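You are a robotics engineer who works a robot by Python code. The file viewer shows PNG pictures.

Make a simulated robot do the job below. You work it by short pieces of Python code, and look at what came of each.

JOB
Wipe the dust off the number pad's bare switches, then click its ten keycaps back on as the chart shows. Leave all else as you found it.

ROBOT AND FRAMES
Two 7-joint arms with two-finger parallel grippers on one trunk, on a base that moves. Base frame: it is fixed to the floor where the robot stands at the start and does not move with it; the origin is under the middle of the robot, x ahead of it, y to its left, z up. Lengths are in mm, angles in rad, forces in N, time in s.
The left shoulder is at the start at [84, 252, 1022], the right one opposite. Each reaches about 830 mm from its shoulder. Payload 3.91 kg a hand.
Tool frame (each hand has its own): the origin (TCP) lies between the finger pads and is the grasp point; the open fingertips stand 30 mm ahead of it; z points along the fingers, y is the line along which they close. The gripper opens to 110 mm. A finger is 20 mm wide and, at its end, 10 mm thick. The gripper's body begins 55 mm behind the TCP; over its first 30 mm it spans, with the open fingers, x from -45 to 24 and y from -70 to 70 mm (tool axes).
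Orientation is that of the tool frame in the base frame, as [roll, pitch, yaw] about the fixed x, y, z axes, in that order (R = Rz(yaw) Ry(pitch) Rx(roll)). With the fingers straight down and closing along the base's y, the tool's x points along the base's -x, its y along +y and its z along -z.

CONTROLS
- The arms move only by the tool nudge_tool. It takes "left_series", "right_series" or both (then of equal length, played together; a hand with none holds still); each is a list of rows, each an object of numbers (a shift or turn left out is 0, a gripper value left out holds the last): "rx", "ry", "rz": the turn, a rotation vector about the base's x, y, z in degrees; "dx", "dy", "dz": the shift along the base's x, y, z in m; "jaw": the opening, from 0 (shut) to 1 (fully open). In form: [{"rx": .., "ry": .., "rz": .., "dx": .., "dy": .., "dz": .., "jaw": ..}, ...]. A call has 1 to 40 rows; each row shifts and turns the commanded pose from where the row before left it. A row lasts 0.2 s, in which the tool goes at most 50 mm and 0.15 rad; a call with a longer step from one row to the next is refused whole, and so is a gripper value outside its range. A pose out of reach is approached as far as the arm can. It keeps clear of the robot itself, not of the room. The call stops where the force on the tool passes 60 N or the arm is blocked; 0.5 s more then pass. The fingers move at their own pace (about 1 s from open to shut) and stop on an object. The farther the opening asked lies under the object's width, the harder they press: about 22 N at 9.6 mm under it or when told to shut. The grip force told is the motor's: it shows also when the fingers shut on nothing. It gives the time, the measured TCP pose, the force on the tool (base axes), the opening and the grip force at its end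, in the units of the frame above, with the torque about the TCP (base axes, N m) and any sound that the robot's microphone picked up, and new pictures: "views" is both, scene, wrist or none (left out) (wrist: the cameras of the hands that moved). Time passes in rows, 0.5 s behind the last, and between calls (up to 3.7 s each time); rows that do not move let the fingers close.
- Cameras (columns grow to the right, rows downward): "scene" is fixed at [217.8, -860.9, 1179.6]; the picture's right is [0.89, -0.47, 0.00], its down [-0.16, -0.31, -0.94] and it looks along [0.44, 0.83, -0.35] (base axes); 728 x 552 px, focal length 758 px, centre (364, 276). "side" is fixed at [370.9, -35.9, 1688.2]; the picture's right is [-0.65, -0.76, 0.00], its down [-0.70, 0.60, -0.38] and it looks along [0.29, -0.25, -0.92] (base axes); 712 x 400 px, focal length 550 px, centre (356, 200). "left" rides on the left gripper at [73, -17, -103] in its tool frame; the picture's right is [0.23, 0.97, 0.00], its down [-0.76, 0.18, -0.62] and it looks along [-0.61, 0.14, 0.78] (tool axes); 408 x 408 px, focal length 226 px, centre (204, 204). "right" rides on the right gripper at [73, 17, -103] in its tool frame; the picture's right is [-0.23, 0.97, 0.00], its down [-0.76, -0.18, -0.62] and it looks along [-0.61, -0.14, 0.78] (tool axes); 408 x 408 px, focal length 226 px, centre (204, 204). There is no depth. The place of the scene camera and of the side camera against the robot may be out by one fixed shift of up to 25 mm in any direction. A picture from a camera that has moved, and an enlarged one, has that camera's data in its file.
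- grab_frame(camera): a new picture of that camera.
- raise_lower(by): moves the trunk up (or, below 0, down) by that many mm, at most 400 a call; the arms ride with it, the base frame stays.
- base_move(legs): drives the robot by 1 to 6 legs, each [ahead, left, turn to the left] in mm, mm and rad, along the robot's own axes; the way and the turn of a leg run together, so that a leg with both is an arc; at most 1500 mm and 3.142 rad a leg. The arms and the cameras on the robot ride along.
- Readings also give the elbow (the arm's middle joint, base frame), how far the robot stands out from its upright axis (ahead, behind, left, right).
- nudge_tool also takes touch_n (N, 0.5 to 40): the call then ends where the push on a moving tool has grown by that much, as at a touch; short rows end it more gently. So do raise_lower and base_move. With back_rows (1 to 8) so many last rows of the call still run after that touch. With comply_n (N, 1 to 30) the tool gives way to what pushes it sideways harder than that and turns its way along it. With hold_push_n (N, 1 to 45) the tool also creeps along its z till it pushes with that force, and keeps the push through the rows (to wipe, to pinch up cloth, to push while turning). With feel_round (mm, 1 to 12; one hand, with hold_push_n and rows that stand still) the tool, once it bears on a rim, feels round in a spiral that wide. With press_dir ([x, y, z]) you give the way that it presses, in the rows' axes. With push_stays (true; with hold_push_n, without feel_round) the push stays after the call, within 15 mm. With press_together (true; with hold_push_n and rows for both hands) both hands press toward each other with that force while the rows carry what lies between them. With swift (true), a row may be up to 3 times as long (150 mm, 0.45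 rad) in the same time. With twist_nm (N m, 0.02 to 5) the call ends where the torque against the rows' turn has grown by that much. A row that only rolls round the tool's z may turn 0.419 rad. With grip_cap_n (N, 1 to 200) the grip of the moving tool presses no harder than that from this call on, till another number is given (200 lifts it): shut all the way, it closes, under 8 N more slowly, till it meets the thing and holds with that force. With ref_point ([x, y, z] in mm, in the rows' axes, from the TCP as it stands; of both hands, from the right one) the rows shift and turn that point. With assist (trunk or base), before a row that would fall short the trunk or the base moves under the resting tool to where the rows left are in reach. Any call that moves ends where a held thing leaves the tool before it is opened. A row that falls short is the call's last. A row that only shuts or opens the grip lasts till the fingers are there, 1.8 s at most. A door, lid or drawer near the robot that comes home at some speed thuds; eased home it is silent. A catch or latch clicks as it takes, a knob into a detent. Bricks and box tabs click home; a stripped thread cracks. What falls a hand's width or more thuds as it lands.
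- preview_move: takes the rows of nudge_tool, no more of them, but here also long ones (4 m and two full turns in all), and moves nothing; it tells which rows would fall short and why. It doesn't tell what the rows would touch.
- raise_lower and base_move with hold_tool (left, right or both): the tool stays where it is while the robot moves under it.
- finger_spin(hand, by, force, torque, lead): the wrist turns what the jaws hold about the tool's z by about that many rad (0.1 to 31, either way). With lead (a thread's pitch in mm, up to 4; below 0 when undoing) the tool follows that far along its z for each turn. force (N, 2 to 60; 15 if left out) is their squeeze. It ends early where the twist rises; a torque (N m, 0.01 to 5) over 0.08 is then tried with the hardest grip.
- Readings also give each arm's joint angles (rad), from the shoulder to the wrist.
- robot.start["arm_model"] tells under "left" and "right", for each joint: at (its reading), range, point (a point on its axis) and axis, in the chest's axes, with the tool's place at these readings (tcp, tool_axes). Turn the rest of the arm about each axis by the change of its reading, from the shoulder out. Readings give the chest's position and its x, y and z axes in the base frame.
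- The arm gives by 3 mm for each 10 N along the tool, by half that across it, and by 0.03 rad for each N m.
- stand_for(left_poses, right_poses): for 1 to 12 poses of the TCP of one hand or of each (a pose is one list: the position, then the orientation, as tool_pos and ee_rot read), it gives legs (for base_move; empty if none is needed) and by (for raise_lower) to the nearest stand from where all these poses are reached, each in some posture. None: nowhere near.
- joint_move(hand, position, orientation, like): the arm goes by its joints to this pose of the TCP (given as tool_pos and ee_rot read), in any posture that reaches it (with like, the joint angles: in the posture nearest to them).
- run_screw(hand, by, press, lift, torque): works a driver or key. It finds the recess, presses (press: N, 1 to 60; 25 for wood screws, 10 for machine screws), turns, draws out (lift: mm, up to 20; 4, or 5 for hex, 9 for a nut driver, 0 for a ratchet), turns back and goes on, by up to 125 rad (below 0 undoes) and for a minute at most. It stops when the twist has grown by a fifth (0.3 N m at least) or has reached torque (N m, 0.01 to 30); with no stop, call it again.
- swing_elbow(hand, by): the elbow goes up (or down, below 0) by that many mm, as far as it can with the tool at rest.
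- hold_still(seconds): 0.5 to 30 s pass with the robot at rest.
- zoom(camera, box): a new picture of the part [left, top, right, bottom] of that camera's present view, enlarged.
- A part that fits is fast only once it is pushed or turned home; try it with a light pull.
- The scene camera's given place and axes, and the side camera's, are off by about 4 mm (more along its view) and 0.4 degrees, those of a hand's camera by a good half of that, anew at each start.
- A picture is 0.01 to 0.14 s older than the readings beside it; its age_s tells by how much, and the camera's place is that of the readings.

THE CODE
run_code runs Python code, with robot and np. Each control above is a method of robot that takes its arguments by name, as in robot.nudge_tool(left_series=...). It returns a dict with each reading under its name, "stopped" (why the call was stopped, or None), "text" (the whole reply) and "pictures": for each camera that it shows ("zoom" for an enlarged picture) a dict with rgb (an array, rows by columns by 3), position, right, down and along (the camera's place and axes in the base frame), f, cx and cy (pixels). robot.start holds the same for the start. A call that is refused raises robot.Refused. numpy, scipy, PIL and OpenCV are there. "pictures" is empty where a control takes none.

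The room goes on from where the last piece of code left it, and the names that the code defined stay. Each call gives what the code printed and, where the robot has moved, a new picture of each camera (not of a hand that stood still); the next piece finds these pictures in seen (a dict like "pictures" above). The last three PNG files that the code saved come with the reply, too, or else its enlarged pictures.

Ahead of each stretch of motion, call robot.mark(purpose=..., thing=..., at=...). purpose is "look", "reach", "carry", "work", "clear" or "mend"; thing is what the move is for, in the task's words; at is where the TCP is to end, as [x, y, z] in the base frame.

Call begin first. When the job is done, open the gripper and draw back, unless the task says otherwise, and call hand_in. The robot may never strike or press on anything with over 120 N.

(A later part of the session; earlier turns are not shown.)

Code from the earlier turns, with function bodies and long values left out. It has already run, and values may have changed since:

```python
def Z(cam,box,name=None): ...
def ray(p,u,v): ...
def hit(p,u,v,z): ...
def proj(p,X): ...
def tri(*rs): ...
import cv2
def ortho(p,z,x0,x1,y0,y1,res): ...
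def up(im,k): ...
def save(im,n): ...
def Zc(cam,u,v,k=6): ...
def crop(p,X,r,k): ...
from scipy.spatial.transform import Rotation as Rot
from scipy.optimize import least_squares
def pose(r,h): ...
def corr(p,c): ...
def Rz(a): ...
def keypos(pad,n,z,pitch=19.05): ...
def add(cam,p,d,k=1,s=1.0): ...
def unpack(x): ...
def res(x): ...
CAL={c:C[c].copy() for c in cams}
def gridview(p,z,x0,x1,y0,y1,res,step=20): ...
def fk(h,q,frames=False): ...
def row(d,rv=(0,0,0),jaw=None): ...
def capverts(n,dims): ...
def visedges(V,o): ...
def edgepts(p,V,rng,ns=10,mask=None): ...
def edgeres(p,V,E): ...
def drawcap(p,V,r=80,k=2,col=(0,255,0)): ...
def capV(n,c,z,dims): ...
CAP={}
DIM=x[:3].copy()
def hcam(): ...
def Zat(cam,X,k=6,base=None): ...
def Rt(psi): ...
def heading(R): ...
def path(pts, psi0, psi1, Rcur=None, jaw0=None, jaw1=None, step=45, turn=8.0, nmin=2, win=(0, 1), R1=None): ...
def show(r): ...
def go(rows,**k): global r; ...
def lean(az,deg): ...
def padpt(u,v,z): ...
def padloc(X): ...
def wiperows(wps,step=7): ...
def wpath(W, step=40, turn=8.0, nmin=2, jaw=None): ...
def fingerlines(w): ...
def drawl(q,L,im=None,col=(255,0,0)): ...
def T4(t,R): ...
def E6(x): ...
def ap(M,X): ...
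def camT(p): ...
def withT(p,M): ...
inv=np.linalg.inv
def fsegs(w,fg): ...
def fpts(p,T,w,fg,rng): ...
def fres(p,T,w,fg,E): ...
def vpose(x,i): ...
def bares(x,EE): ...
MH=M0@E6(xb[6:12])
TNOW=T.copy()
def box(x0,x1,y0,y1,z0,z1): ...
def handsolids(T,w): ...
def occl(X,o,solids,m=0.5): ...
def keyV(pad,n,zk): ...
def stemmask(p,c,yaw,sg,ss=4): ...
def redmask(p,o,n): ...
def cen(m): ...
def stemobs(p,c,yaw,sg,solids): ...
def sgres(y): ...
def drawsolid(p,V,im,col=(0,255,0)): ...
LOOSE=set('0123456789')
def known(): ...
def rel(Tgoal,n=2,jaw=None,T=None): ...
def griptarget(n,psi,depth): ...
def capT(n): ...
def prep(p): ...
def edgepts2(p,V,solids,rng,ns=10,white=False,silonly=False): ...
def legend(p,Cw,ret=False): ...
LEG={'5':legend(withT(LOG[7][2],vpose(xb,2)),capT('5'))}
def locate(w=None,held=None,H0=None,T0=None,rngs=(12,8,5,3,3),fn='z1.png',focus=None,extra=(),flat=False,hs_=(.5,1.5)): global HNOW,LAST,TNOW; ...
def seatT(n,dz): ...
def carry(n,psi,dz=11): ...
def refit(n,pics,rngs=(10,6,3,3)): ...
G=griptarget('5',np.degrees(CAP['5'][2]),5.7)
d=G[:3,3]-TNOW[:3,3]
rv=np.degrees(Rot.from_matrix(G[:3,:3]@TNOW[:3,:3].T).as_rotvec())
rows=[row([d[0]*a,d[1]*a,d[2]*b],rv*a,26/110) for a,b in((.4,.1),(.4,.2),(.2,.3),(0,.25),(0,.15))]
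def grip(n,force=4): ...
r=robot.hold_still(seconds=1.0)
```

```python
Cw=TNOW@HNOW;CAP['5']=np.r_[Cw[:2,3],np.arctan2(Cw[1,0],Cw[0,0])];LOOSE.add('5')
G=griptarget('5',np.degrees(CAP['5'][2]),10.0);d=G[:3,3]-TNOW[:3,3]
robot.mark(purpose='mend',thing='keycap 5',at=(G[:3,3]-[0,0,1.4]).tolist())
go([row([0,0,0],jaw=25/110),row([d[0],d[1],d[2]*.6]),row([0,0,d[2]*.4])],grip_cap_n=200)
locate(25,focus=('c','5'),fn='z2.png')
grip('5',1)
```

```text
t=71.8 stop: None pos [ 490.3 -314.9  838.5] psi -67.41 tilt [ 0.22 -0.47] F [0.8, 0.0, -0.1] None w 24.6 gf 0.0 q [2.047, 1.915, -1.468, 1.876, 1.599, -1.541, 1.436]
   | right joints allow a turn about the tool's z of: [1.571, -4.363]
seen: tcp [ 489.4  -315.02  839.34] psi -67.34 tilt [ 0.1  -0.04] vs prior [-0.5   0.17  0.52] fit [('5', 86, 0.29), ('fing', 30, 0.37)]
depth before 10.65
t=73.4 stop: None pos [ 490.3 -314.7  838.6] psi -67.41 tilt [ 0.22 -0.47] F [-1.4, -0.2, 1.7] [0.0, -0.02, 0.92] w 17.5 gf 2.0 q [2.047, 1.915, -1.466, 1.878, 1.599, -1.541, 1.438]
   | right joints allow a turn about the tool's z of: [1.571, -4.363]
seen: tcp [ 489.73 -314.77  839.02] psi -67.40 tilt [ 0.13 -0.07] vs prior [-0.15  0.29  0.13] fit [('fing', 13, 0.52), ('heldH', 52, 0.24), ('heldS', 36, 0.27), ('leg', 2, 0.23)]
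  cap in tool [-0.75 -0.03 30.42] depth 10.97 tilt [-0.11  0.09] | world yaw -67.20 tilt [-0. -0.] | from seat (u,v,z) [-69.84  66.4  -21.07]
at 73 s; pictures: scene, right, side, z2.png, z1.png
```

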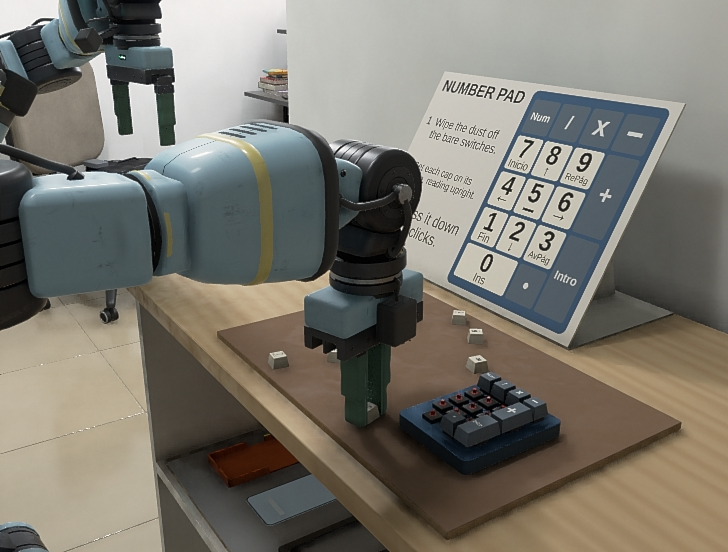

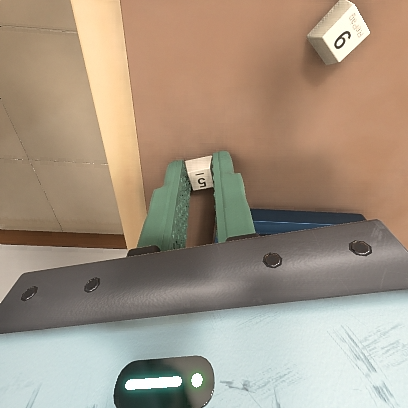

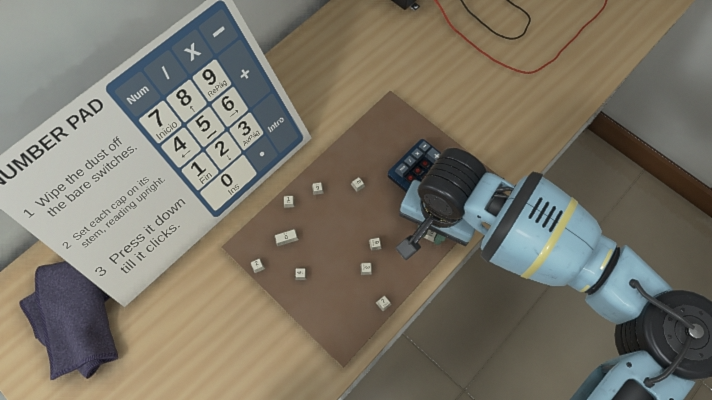

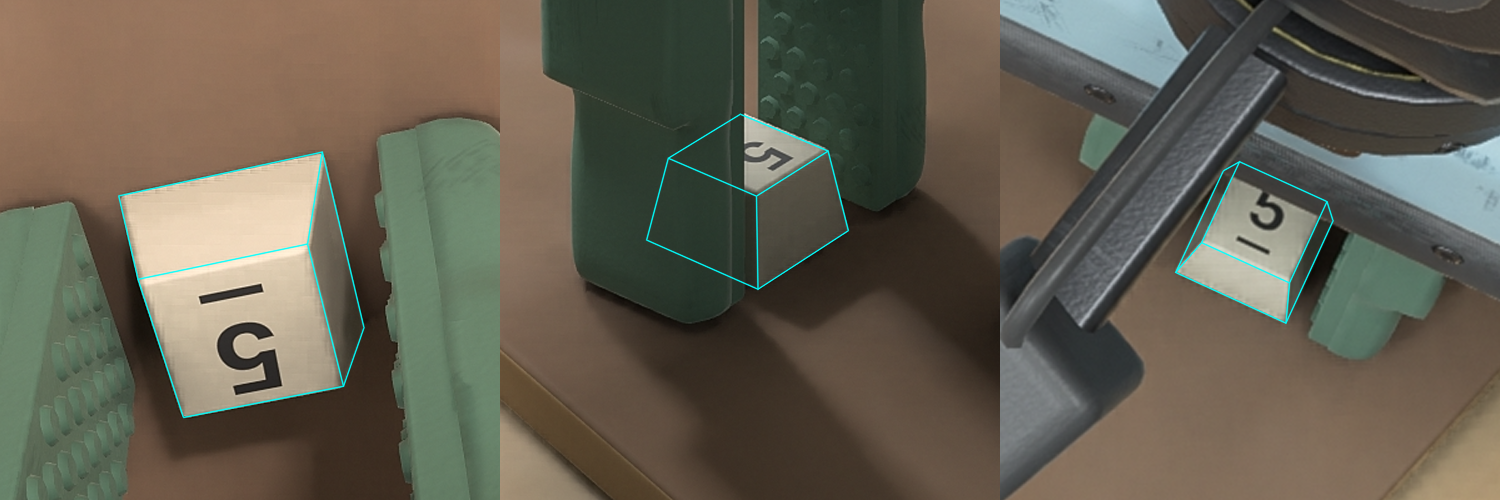

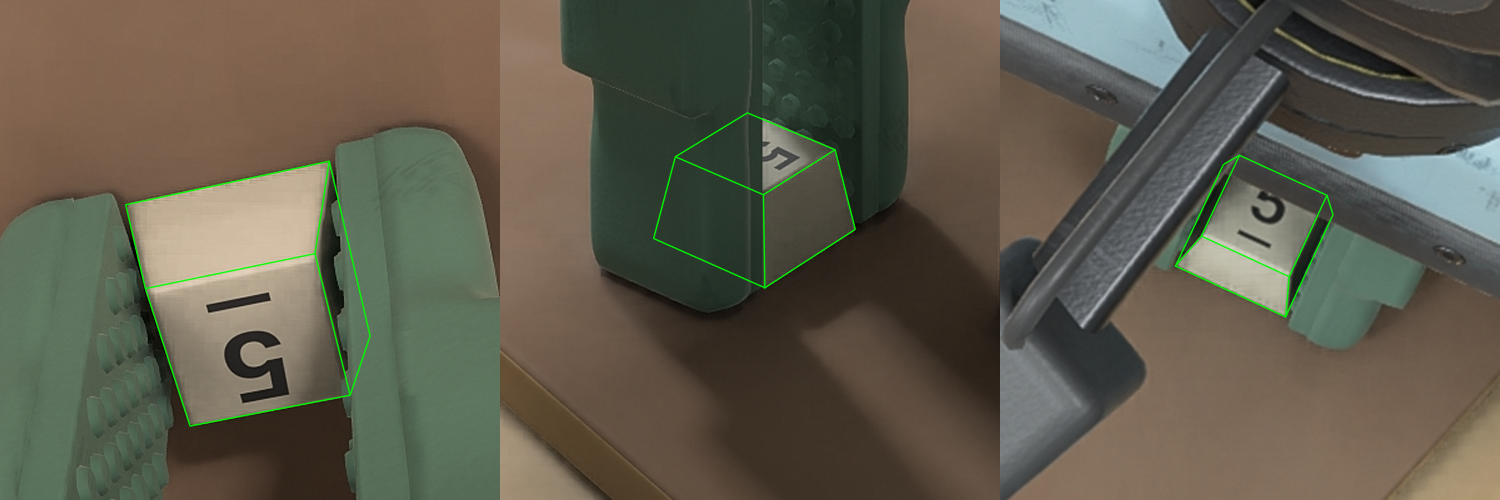

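```python
H5=HNOW.copy();T5=TNOW.copy()
def slip(n,H,p):
    # depth of the cap in the jaws from the legend's place in a hand-camera zoom
    q=withT(p,MH);best=None
    for dz in np.arange(0,12,1.5):
        Hh=T4([0,0,dz],np.eye(3))@H;c,ar=legend(q,Hh)
        if c is None or not .7<ar/LEG[n][1]<1.3: continue
        e=np.linalg.norm(c-LEG[n][0])
        if best is None or e<best[0]: best=(e,proj(q,ap(Hh,c)))
    if best is None: return None
    s_=least_squares(lambda x:proj(q,ap(H,LEG[n][0])+[0,x[1],x[0]])-best[1],[0,0]);return s_.x
HBOX=[168,132,236,200]
print(slip('5',H5,Z('right',HBOX)))
robot.mark(purpose='carry',thing='keycap 5',at=(TNOW[:3,3]+[0,0,7]).tolist())
go([row([0,0,-1]),row([0,0,0]),row([0,0,8])])
ims=[]
for i in range(4):
    z=robot.zoom(camera='right',box=HBOX);p=z['pictures']['zoom'];print(z.get('clock'),z['text'][:80],p['age_s'],slip('5',H5,p));ims.append(p['rgb'])
save(np.hstack(ims),'z1.png')
```

```text
[0.05 0.02]
t=74.6 stop: stopped in row 3 (right hand): the held thing left the tool; the commanded pose is now the measured one pos [ 490.2 -314.8  844.2] psi -67.30 tilt [-0.17 -0.13] F [-0.5, 0.5, 0.6] None w 14.9 gf 2.5 q [2.047, 1.909, -1.443, 1.869, 1.611, -1.567, 1.435]
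   | right joints allow a turn about the tool's z of: [1.571, -4.363]
   | stopped in row 3 (right hand): the held thing left the tool; the commanded pose is now the measured one
None 6.00 times; it has an f, cx and cy of its own 0.132 [ 7.22 -0.02]
None 6.00 times; it has an f, cx and cy of its own 0.132 [ 7.22 -0.02]
None 6.00 times; it has an f, cx and cy of its own 0.132 [ 7.22 -0.02]
None 6.00 times; it has an f, cx and cy of its own 0.132 [ 7.22 -0.02]
at 75 s; pictures: scene, right, side, z1.png
```

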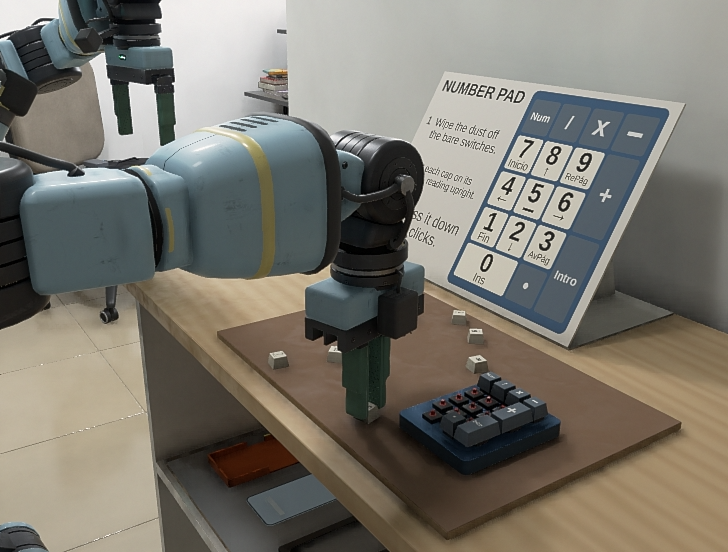

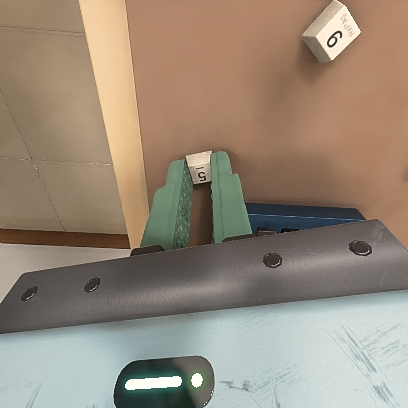

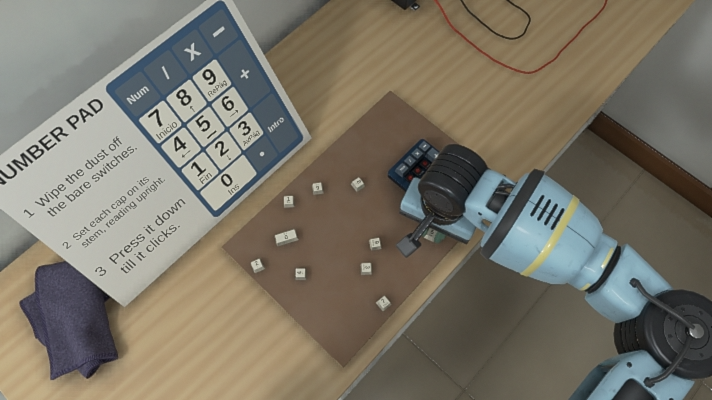

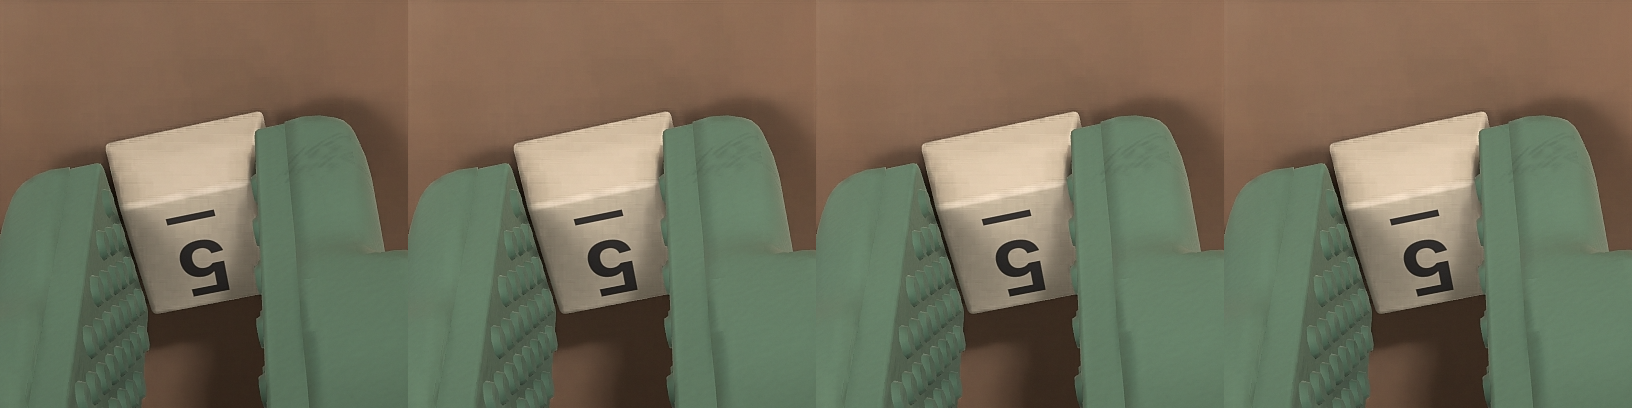

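```python
robot.mark(purpose='mend',thing='keycap 5',at=T5[:3,3].tolist())
go([row([0,0,-3.5]),row([0,0,-3.2])])
print(slip('5',H5,Z('right',HBOX)))
go([row([0,0,0],jaw=0)],grip_cap_n=200)
p1=Z('right',HBOX);print(slip('5',H5,p1))
r=robot.hold_still(seconds=0.5);show(r)
p2=Z('right',HBOX);print(slip('5',H5,p2))
save(np.hstack([up(p2['rgb'],2),cv2.resize(crop(corr(Zat('scene',ap(T5,[0,0,30])),CAL['scene']),ap(T5,[0,0,30]),136,3)['rgb'],(816,816))]),'z1.png')
```

```text
t=75.5 stop: None pos [ 489.3 -314.   841.9] psi -67.30 tilt [ 0.1  -0.15] F [-1.7, 0.1, 9.6] None w 16.0 gf 2.6 q [2.04, 1.911, -1.452, 1.871, 1.607, -1.552, 1.435]
   | right joints allow a turn about the tool's z of: [1.571, -4.363]
[ 4.08 -0.03]
t=76.0 stop: None pos [ 489.2 -313.9  841.9] psi -67.30 tilt [ 0.14 -0.25] F [-0.2, -0.7, 9.6] [-0.53, -0.74, 9.29] w 15.3 gf 22.6 q [2.04, 1.911, -1.452, 1.873, 1.606, -1.55, 1.436]
   | right joints allow a turn about the tool's z of: [1.571, -4.363]
[ 4.09 -0.  ]
t=76.5 stop: None pos [ 489.2 -313.9  841.9] psi -67.30 tilt [ 0.25 -0.21] F [0.3, 0.0, 9.6] [-0.38, -0.9, 9.35] w 15.3 gf 22.0 q [2.04, 1.911, -1.452, 1.873, 1.606, -1.55, 1.436]
[4.09 0.  ]
at 77 s; pictures: scene, right, side, z1.png
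```

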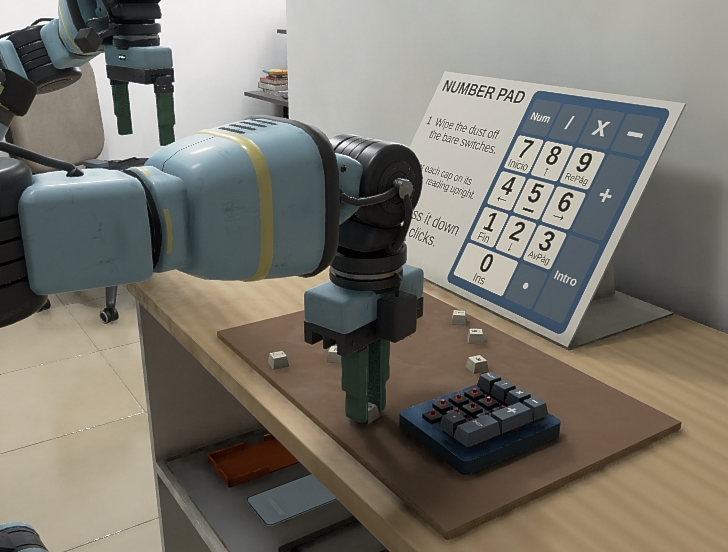

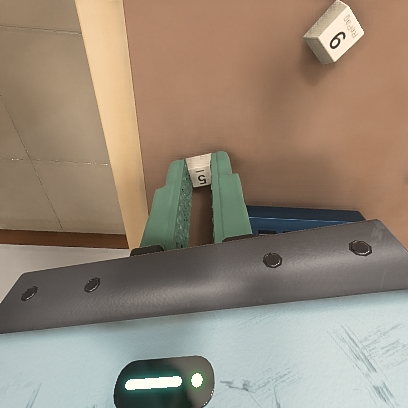

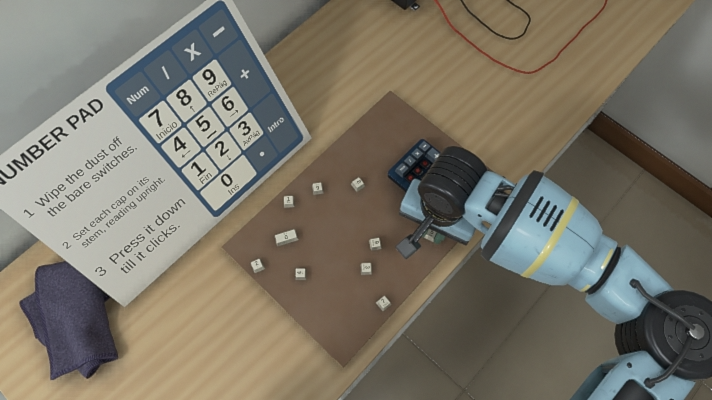

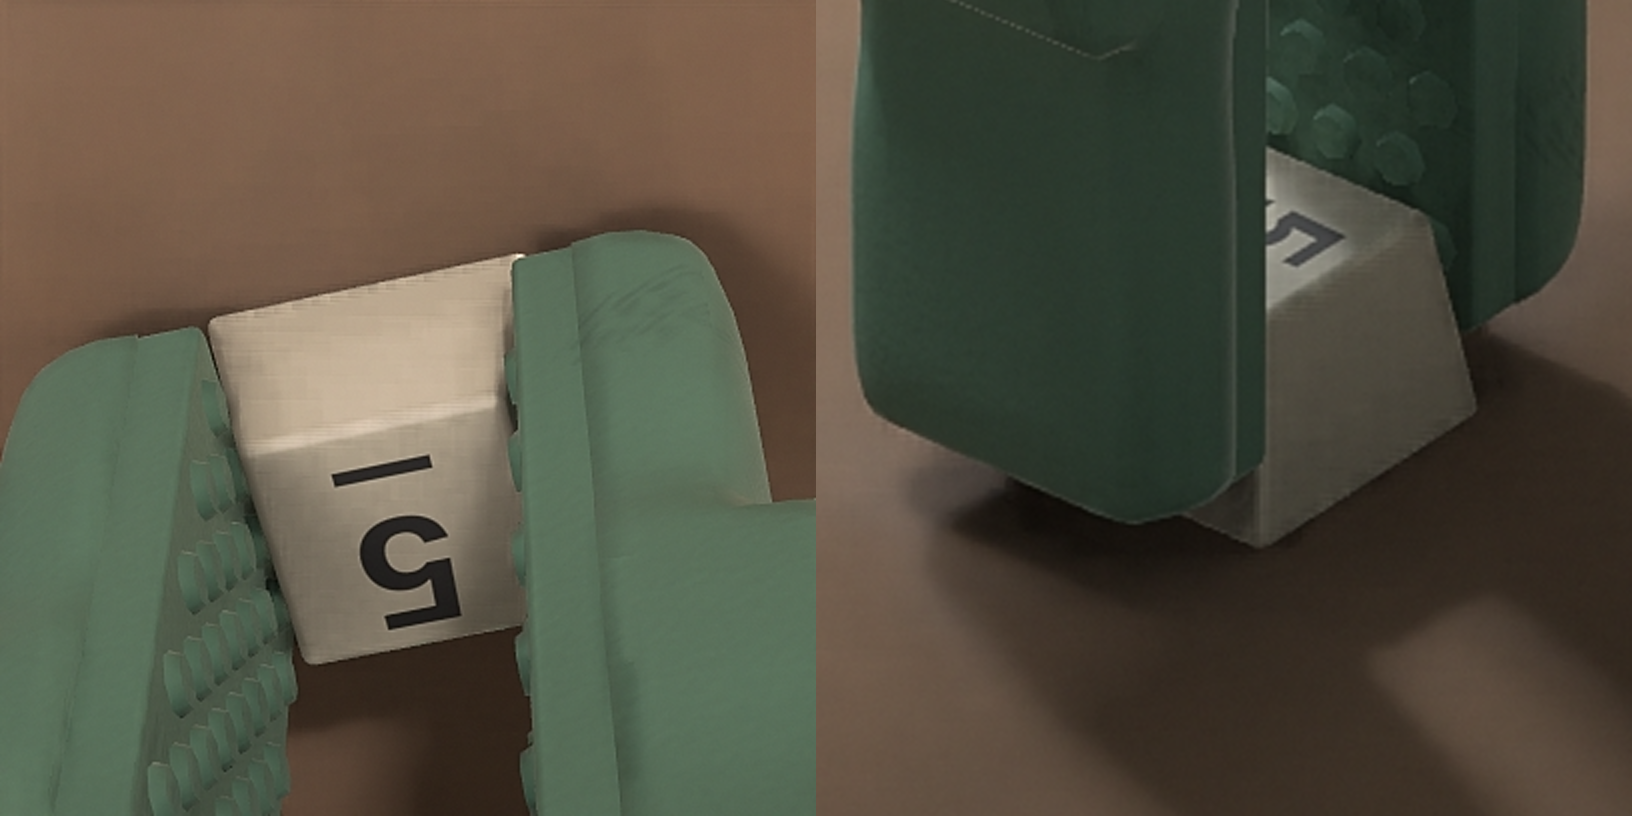

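```python
robot.mark(purpose='carry',thing='keycap 5',at=(T5[:3,3]+[0,0,8]).tolist())
go([row([0,0,3.7]),row([0,0,3.7])])
p1=Z('right',HBOX);print(slip('5',H5,p1))
r=robot.hold_still(seconds=0.5);show(r)
p2=Z('right',HBOX);print(slip('5',H5,p2))
save(np.hstack([up(p2['rgb'],2),cv2.resize(crop(corr(Zat('scene',ap(T5,[0,0,30])),CAL['scene']),ap(T5,[0,0,30]),136,3)['rgb'],(816,816))]),'z1.png')
```

```text
t=77.3 stop: None pos [ 490.3 -314.7  848.7] psi -67.18 tilt [ 0.2 -0.1] F [1.4, 1.2, 5.8] None w 13.1 gf 22.5 q [2.042, 1.913, -1.433, 1.873, 1.614, -1.569, 1.433]
   | right joints allow a turn about the tool's z of: [1.571, -4.363]
[8.97 0.17]
t=77.8 stop: None pos [ 490.3 -314.7  848.8] psi -67.18 tilt [ 0.2 -0.1] F [1.6, 1.3, 7.2] [0.88, 0.88, 5.72] w 13.1 gf 22.4 q [2.042, 1.915, -1.433, 1.873, 1.614, -1.569, 1.433]
[10.14  0.11]
at 78 s; pictures: scene, right, side, z1.png
```

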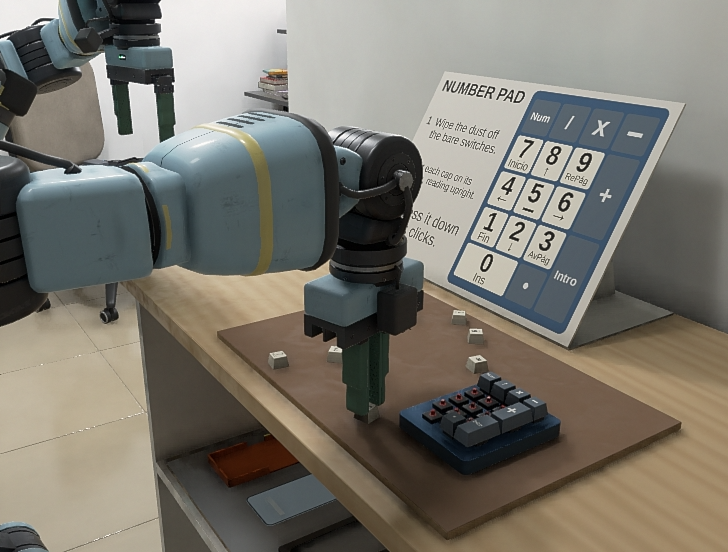

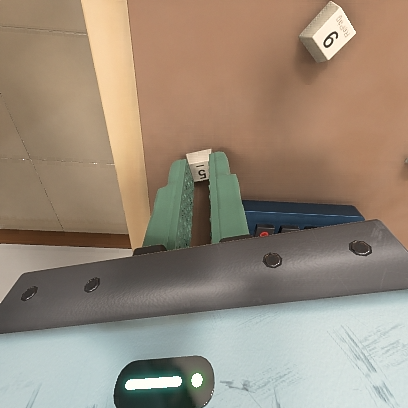

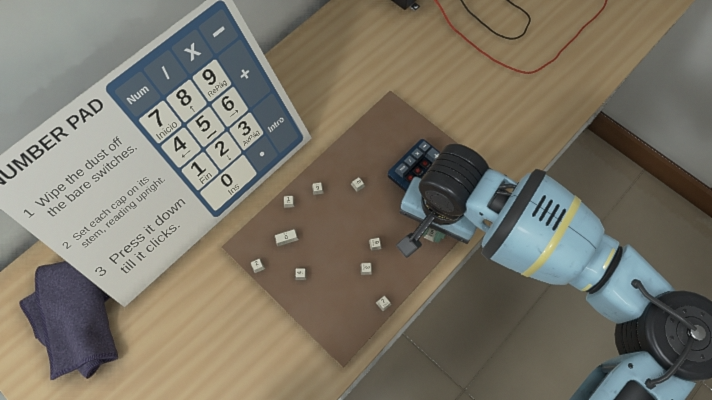

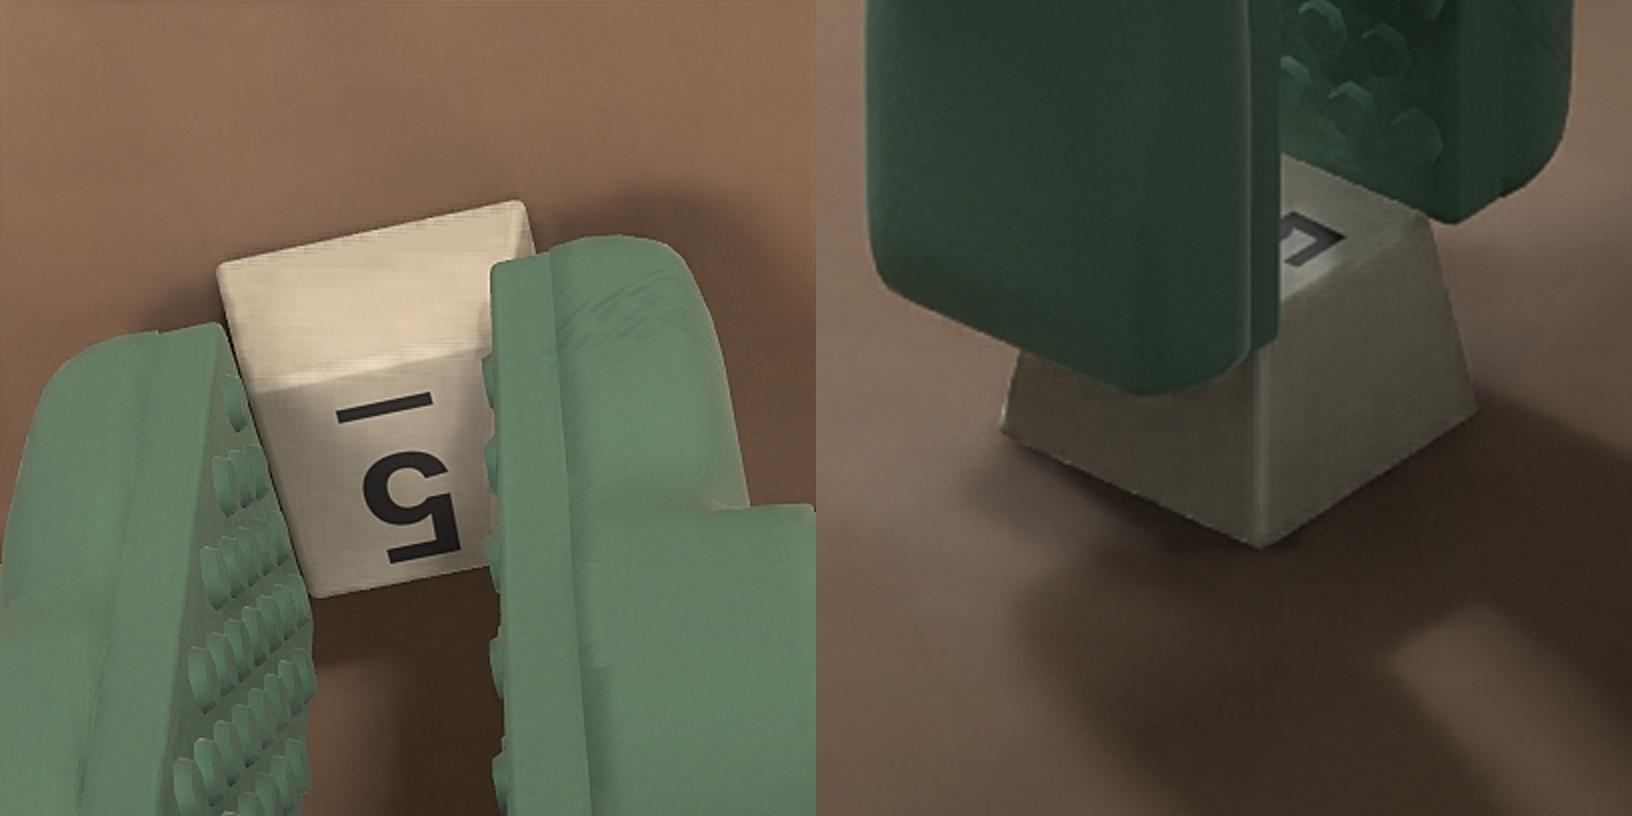

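```python
import time
a1=Z('side',[10,262,128,328]);b1=Z('side',[15,318,133,384]);c1=Zc('scene',335,222)
t0=time.time();r=robot.hold_still(seconds=2.0);print('wall',time.time()-t0);show(r)
a2=Z('side',[10,262,128,328]);b2=Z('side',[15,318,133,384]);c2=Zc('scene',335,222)
dimg=lambda a,b:np.clip(128+6*(cv2.GaussianBlur(a['rgb'].astype(float),(0,0),1)-cv2.GaussianBlur(b['rgb'].astype(float),(0,0),1)),0,255).astype(np.uint8)
save(np.hstack([np.vstack([dimg(a1,a2),dimg(b1,b2)]),np.vstack([a2['rgb'],b2['rgb']])]),'z1.png')
print(slip('5',H5,Z('right',HBOX)))
```

```text
wall 2.8063173294067383
t=79.8 stop: None pos [ 490.2 -314.8  848.9] psi -67.30 tilt [ 0.2 -0.1] F [1.5, 1.8, 6.4] [0.85, 1.3, 6.36] w 13.1 gf 21.6 q [2.042, 1.915, -1.433, 1.873, 1.614, -1.569, 1.433]
[10.17  0.11]
at 80 s; pictures: scene, side, z1.png
```

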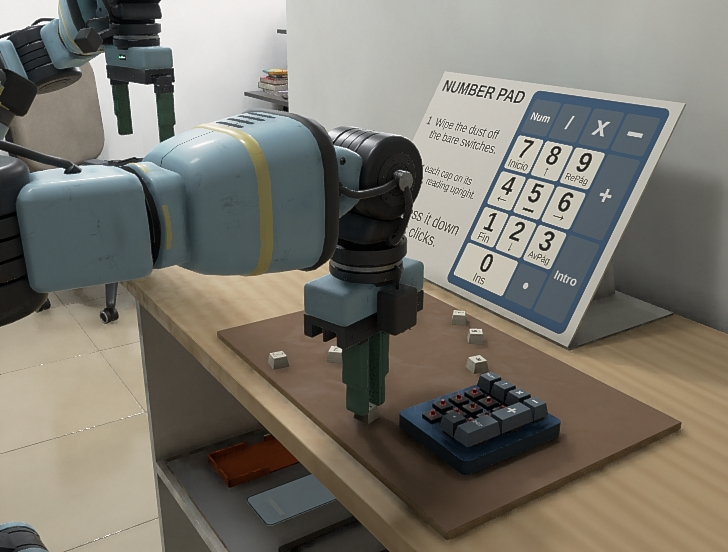

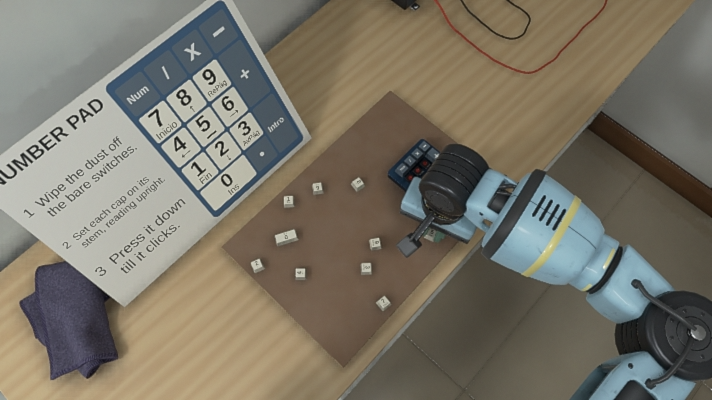

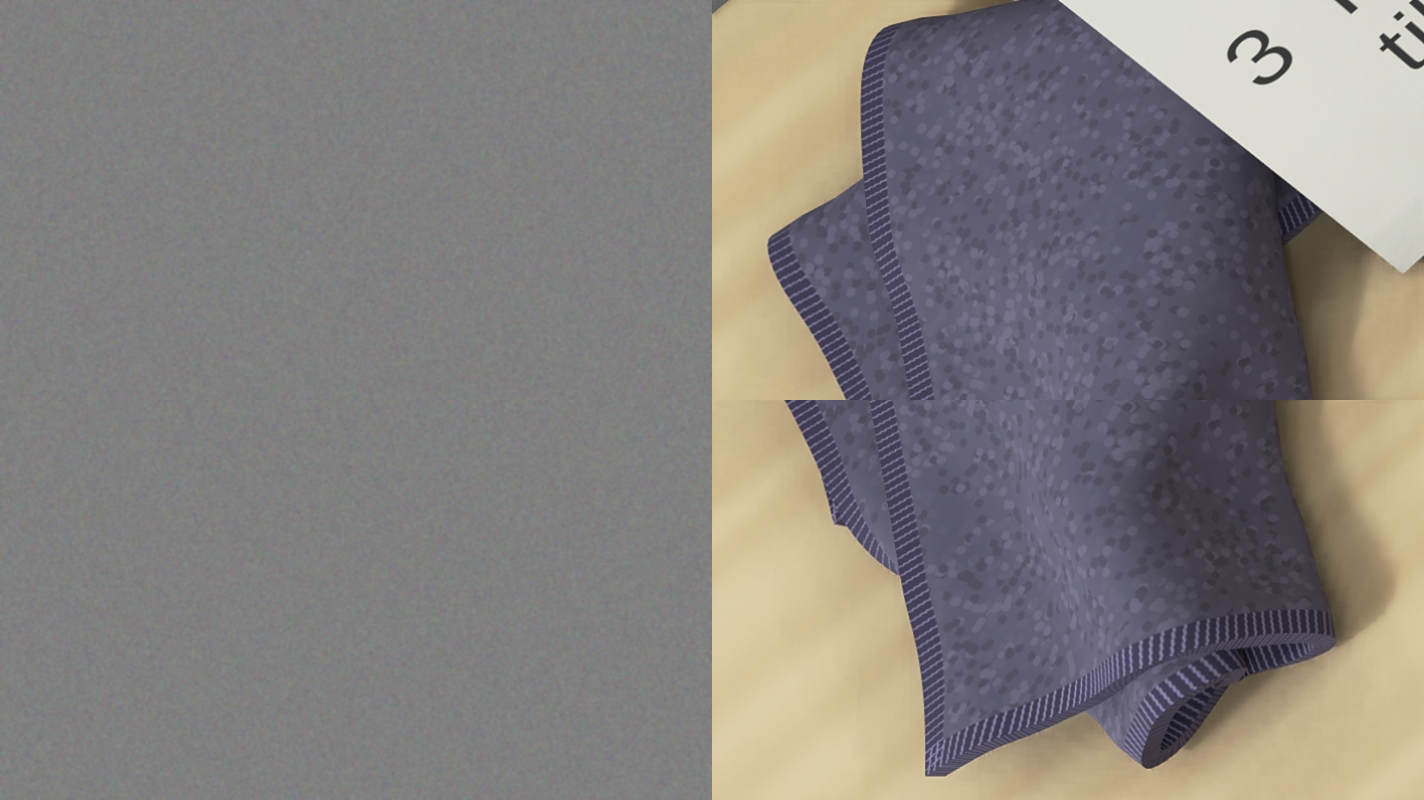

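```python
locate(held='5',H0=T4([0,0,10.15],np.eye(3))@H5,T0=T4([0,0,10.1],np.eye(3))@T5,flat=True,fn=None,hs_=(1,2))
ex=TNOW[:3,0]
robot.mark(purpose='mend',thing='keycap 5',at=(TNOW[:3,3]+[0,0,-3]-1.2*ex).tolist())
go([row(-1.2*ex+[0,0,-3]),row([0,0,0]),row([0,0,0]),row([0,0,0]),row([0,0,0])])
s=slip('5',H5,Z('right',HBOX));print(s)
locate(held='5',H0=T4([0,0,s[0]],np.eye(3))@H5,flat=True,hs_=(1.5,2),rngs=(16,12,8,5,3,3))
```

```text
seen: tcp [ 489.62 -314.65  850.06] psi -67.27 tilt [0.02 0.24] vs prior [ 0.22  0.09 -0.15] fit [('fing', 18, 0.22), ('heldH', 29, 0.24), ('heldS', 43, 0.25), ('leg', 2, 0.13)]
  cap in tool [-1.35 -0.07 41.45] depth -0.07 tilt [0.22 0.12] | world yaw -66.94 tilt [0.01 0.  ] | from seat (u,v,z) [-69.84  66.17 -21.07]
t=80.9 stop: None pos [ 490.4 -316.   847.4] psi -67.30 tilt [ 0.25 -0.21] F [0.1, 0.0, 9.0] [-0.03, 0.59, 8.74] w 13.0 gf 21.9 q [2.04, 1.913, -1.435, 1.869, 1.613, -1.566, 1.431]
   | right joints allow a turn about the tool's z of: [1.571, -4.363]
[10.26 -0.12]
seen: tcp [ 489.91 -315.51  848.56] psi -67.30 tilt [0.01 0.2 ] vs prior [ 0.45  0.46 -0.34] fit [('fing', 13, 0.22), ('heldH', 29, 0.23), ('heldS', 36, 0.21), ('leg', 2, 0.14)]
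  cap in tool [-0.41 -0.04 39.95] depth 1.43 tilt [0.18 0.09] | world yaw -67.04 tilt [0. 0.] | from seat (u,v,z) [-69.9   66.15 -21.07]
at 81 s; pictures: scene, side, z1.png
```

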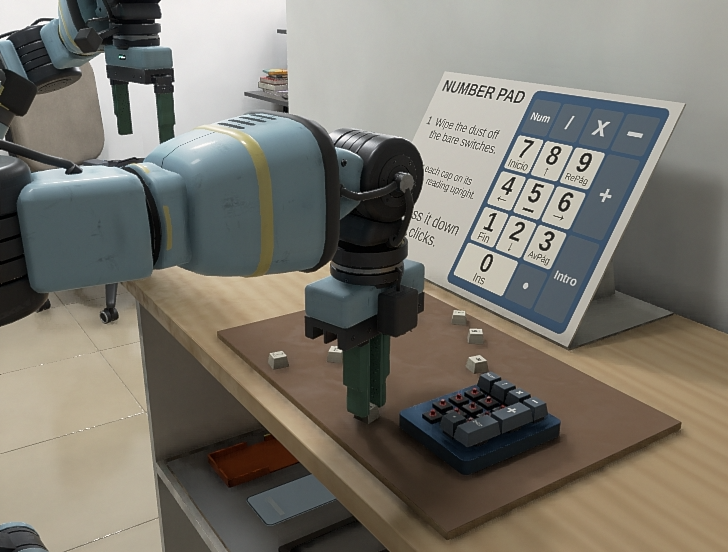

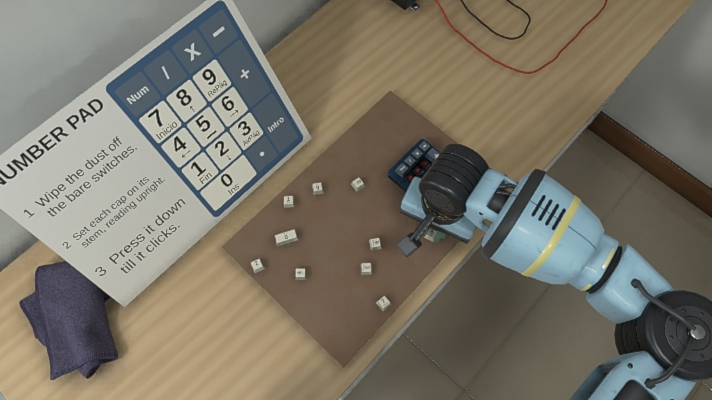

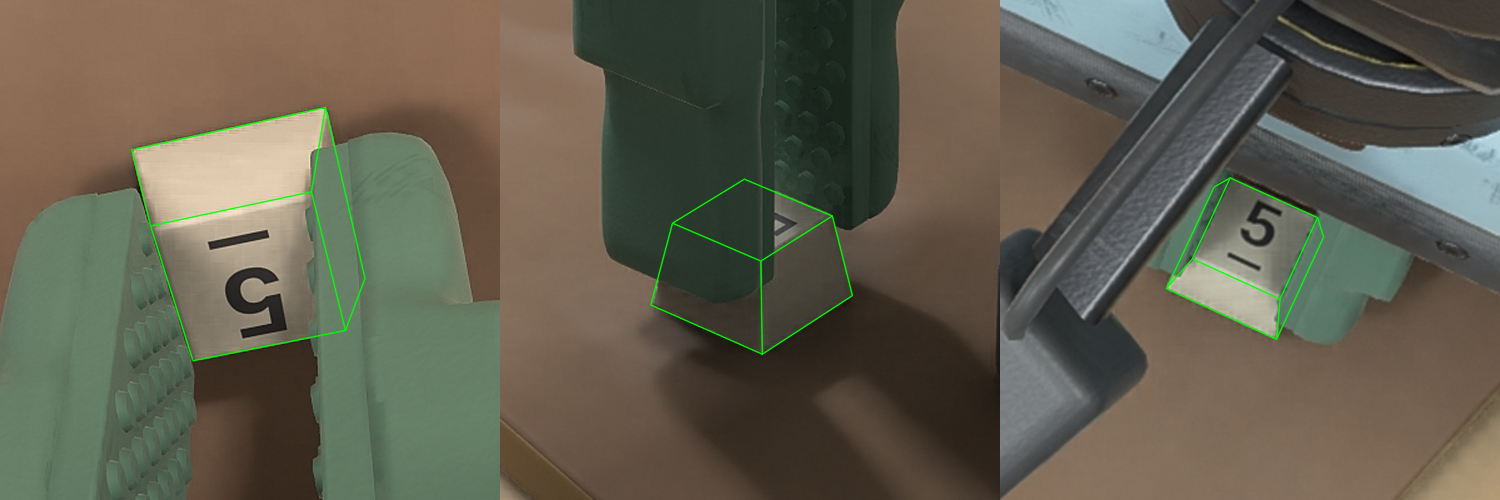

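```python
Cw=TNOW@HNOW;CAP['5']=np.r_[Cw[:2,3],np.arctan2(Cw[1,0],Cw[0,0])];LOOSE.add('5')
robot.mark(purpose='mend',thing='keycap 5',at=T5[:3,3].tolist())
Z0=row([0,0,0])
go([row([0,0,0],jaw=26/110),row([0,0,-4]+1.0*ex),row([0,0,-2.5]),row([0,0,-1.5]),Z0,Z0,Z0,Z0])
print('tool-axes force',TNOW[:3,:3].T@np.array(r['right_mean force']))
locate(26,focus=('c','5'),fn=None)
go([row(-2.0*ex),Z0,Z0,Z0,Z0,Z0])
print('tool-axes force',TNOW[:3,:3].T@np.array(r['right_mean force']))
locate(26,focus=('c','5'))
```

```text
t=83.3 stop: None pos [ 490.2 -314.1  838. ] psi -67.30 tilt [ 0.1  -0.15] F [-0.3, -0.7, 4.7] [-0.16, -0.33, 4.96] w 26.0 gf 0.0 q [2.025, 1.911, -1.454, 1.871, 1.607, -1.534, 1.435]
   | right joints allow a turn about the tool's z of: [1.571, -4.363]
tool-axes force [-0.23 -0.27 -4.96]
seen: tcp [ 490.2  -315.02  838.88] psi -67.31 tilt [-0.15  0.21] vs prior [-0.01 -0.67 -1.01] fit [('5', 1, 0.03), ('fing', 30, 0.24)]
t=84.6 stop: None pos [ 490.3 -314.2  838. ] psi -67.24 tilt [0.03 0.01] F [-2.4, 2.4, 8.1] [-2.08, 2.19, 7.23] w 26.0 gf 0.0 q [2.025, 1.909, -1.454, 1.866, 1.611, -1.534, 1.431]
   | right joints allow a turn about the tool's z of: [1.571, -4.363]
tool-axes force [ 2.85 -1.08 -7.22]
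seen: tcp [ 490.12 -315.29  839.01] psi -67.27 tilt [-0.17  0.36] vs prior [ 0.27 -0.44 -0.49] fit [('5', 2, 0.65), ('fing', 31, 0.27)]
at 85 s; pictures: scene, right, side, z1.png
```

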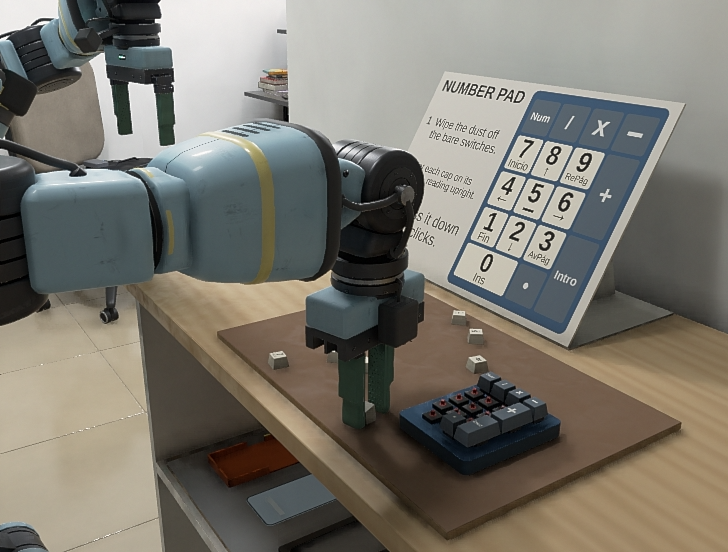

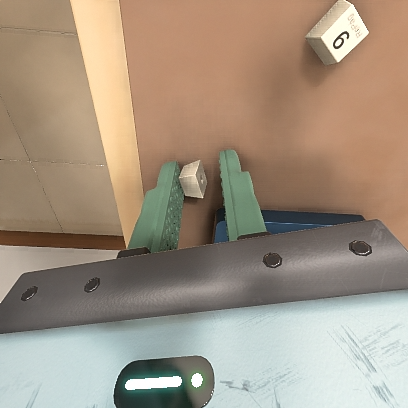

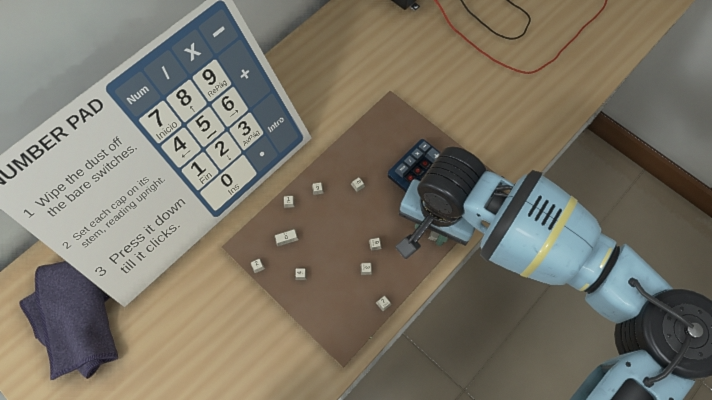

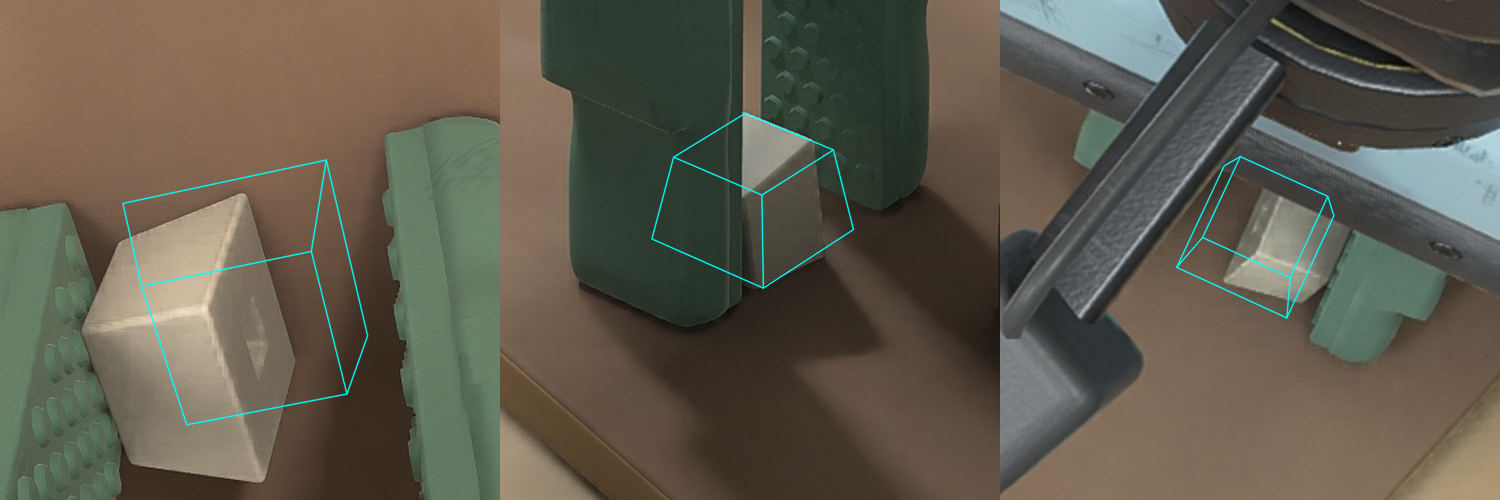

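```python
LOOSE.discard('5');TMAT=TNOW.copy()
robot.mark(purpose='mend',thing='keycap 5',at=(TNOW[:3,3]+[0,0,10]).tolist())
go([row([0,0,4]),row([0,0,9.5])])
locate(26,fn='z2.png')
go([row([0,0,0],jaw=0)],grip_cap_n=4)
locate(fn='z3.png')
go([row([0,0,2.5])])
locate(fn='z1.png')
```

```text
t=85.4 stop: None pos [ 491.4 -316.8  848.9] psi -67.30 tilt [-0.12 -0.24] F [0.3, 0.2, -0.1] None w 26.2 gf 0.1 q [2.025, 1.909, -1.421, 1.864, 1.616, -1.567, 1.429]
   | right joints allow a turn about the tool's z of: [1.571, -4.363]
seen: tcp [ 490.07 -317.24  849.58] psi -67.36 tilt [-0.24  0.09] vs prior [-0.17 -0.29 -0.51] fit [('fing', 39, 0.29)]
t=86.9 stop: None pos [ 492.  -316.9  849.4] psi -67.30 tilt [-0.12 -0.24] F [-0.2, 0.6, -0.2] [-0.22, -0.12, 0.26] w 12.0 gf 4.0 q [2.025, 1.909, -1.419, 1.864, 1.618, -1.569, 1.429]
   | right joints allow a turn about the tool's z of: [1.571, -4.363]
seen: tcp [ 490.44 -316.89  849.81] psi -67.32 tilt [-0.34  0.15] vs prior [-0.45 -0.05 -0.44] fit [('fing', 14, 0.24)]
t=87.3 stop: None pos [ 491.2 -315.6  850. ] psi -67.30 tilt [-0.12 -0.24] F [-0.2, -0.5, -0.3] None w 12.0 gf 3.9 q [2.026, 1.909, -1.414, 1.864, 1.62, -1.576, 1.429]
   | right joints allow a turn about the tool's z of: [1.571, -4.363]
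seen: tcp [ 490.39 -316.81  851.48] psi -67.29 tilt [-0.27  0.11] vs prior [-0.17 -0.21 -0.44] fit [('fing', 14, 0.02)]
at 87 s; pictures: scene, right, side, z2.png, z3.png, z1.png
```

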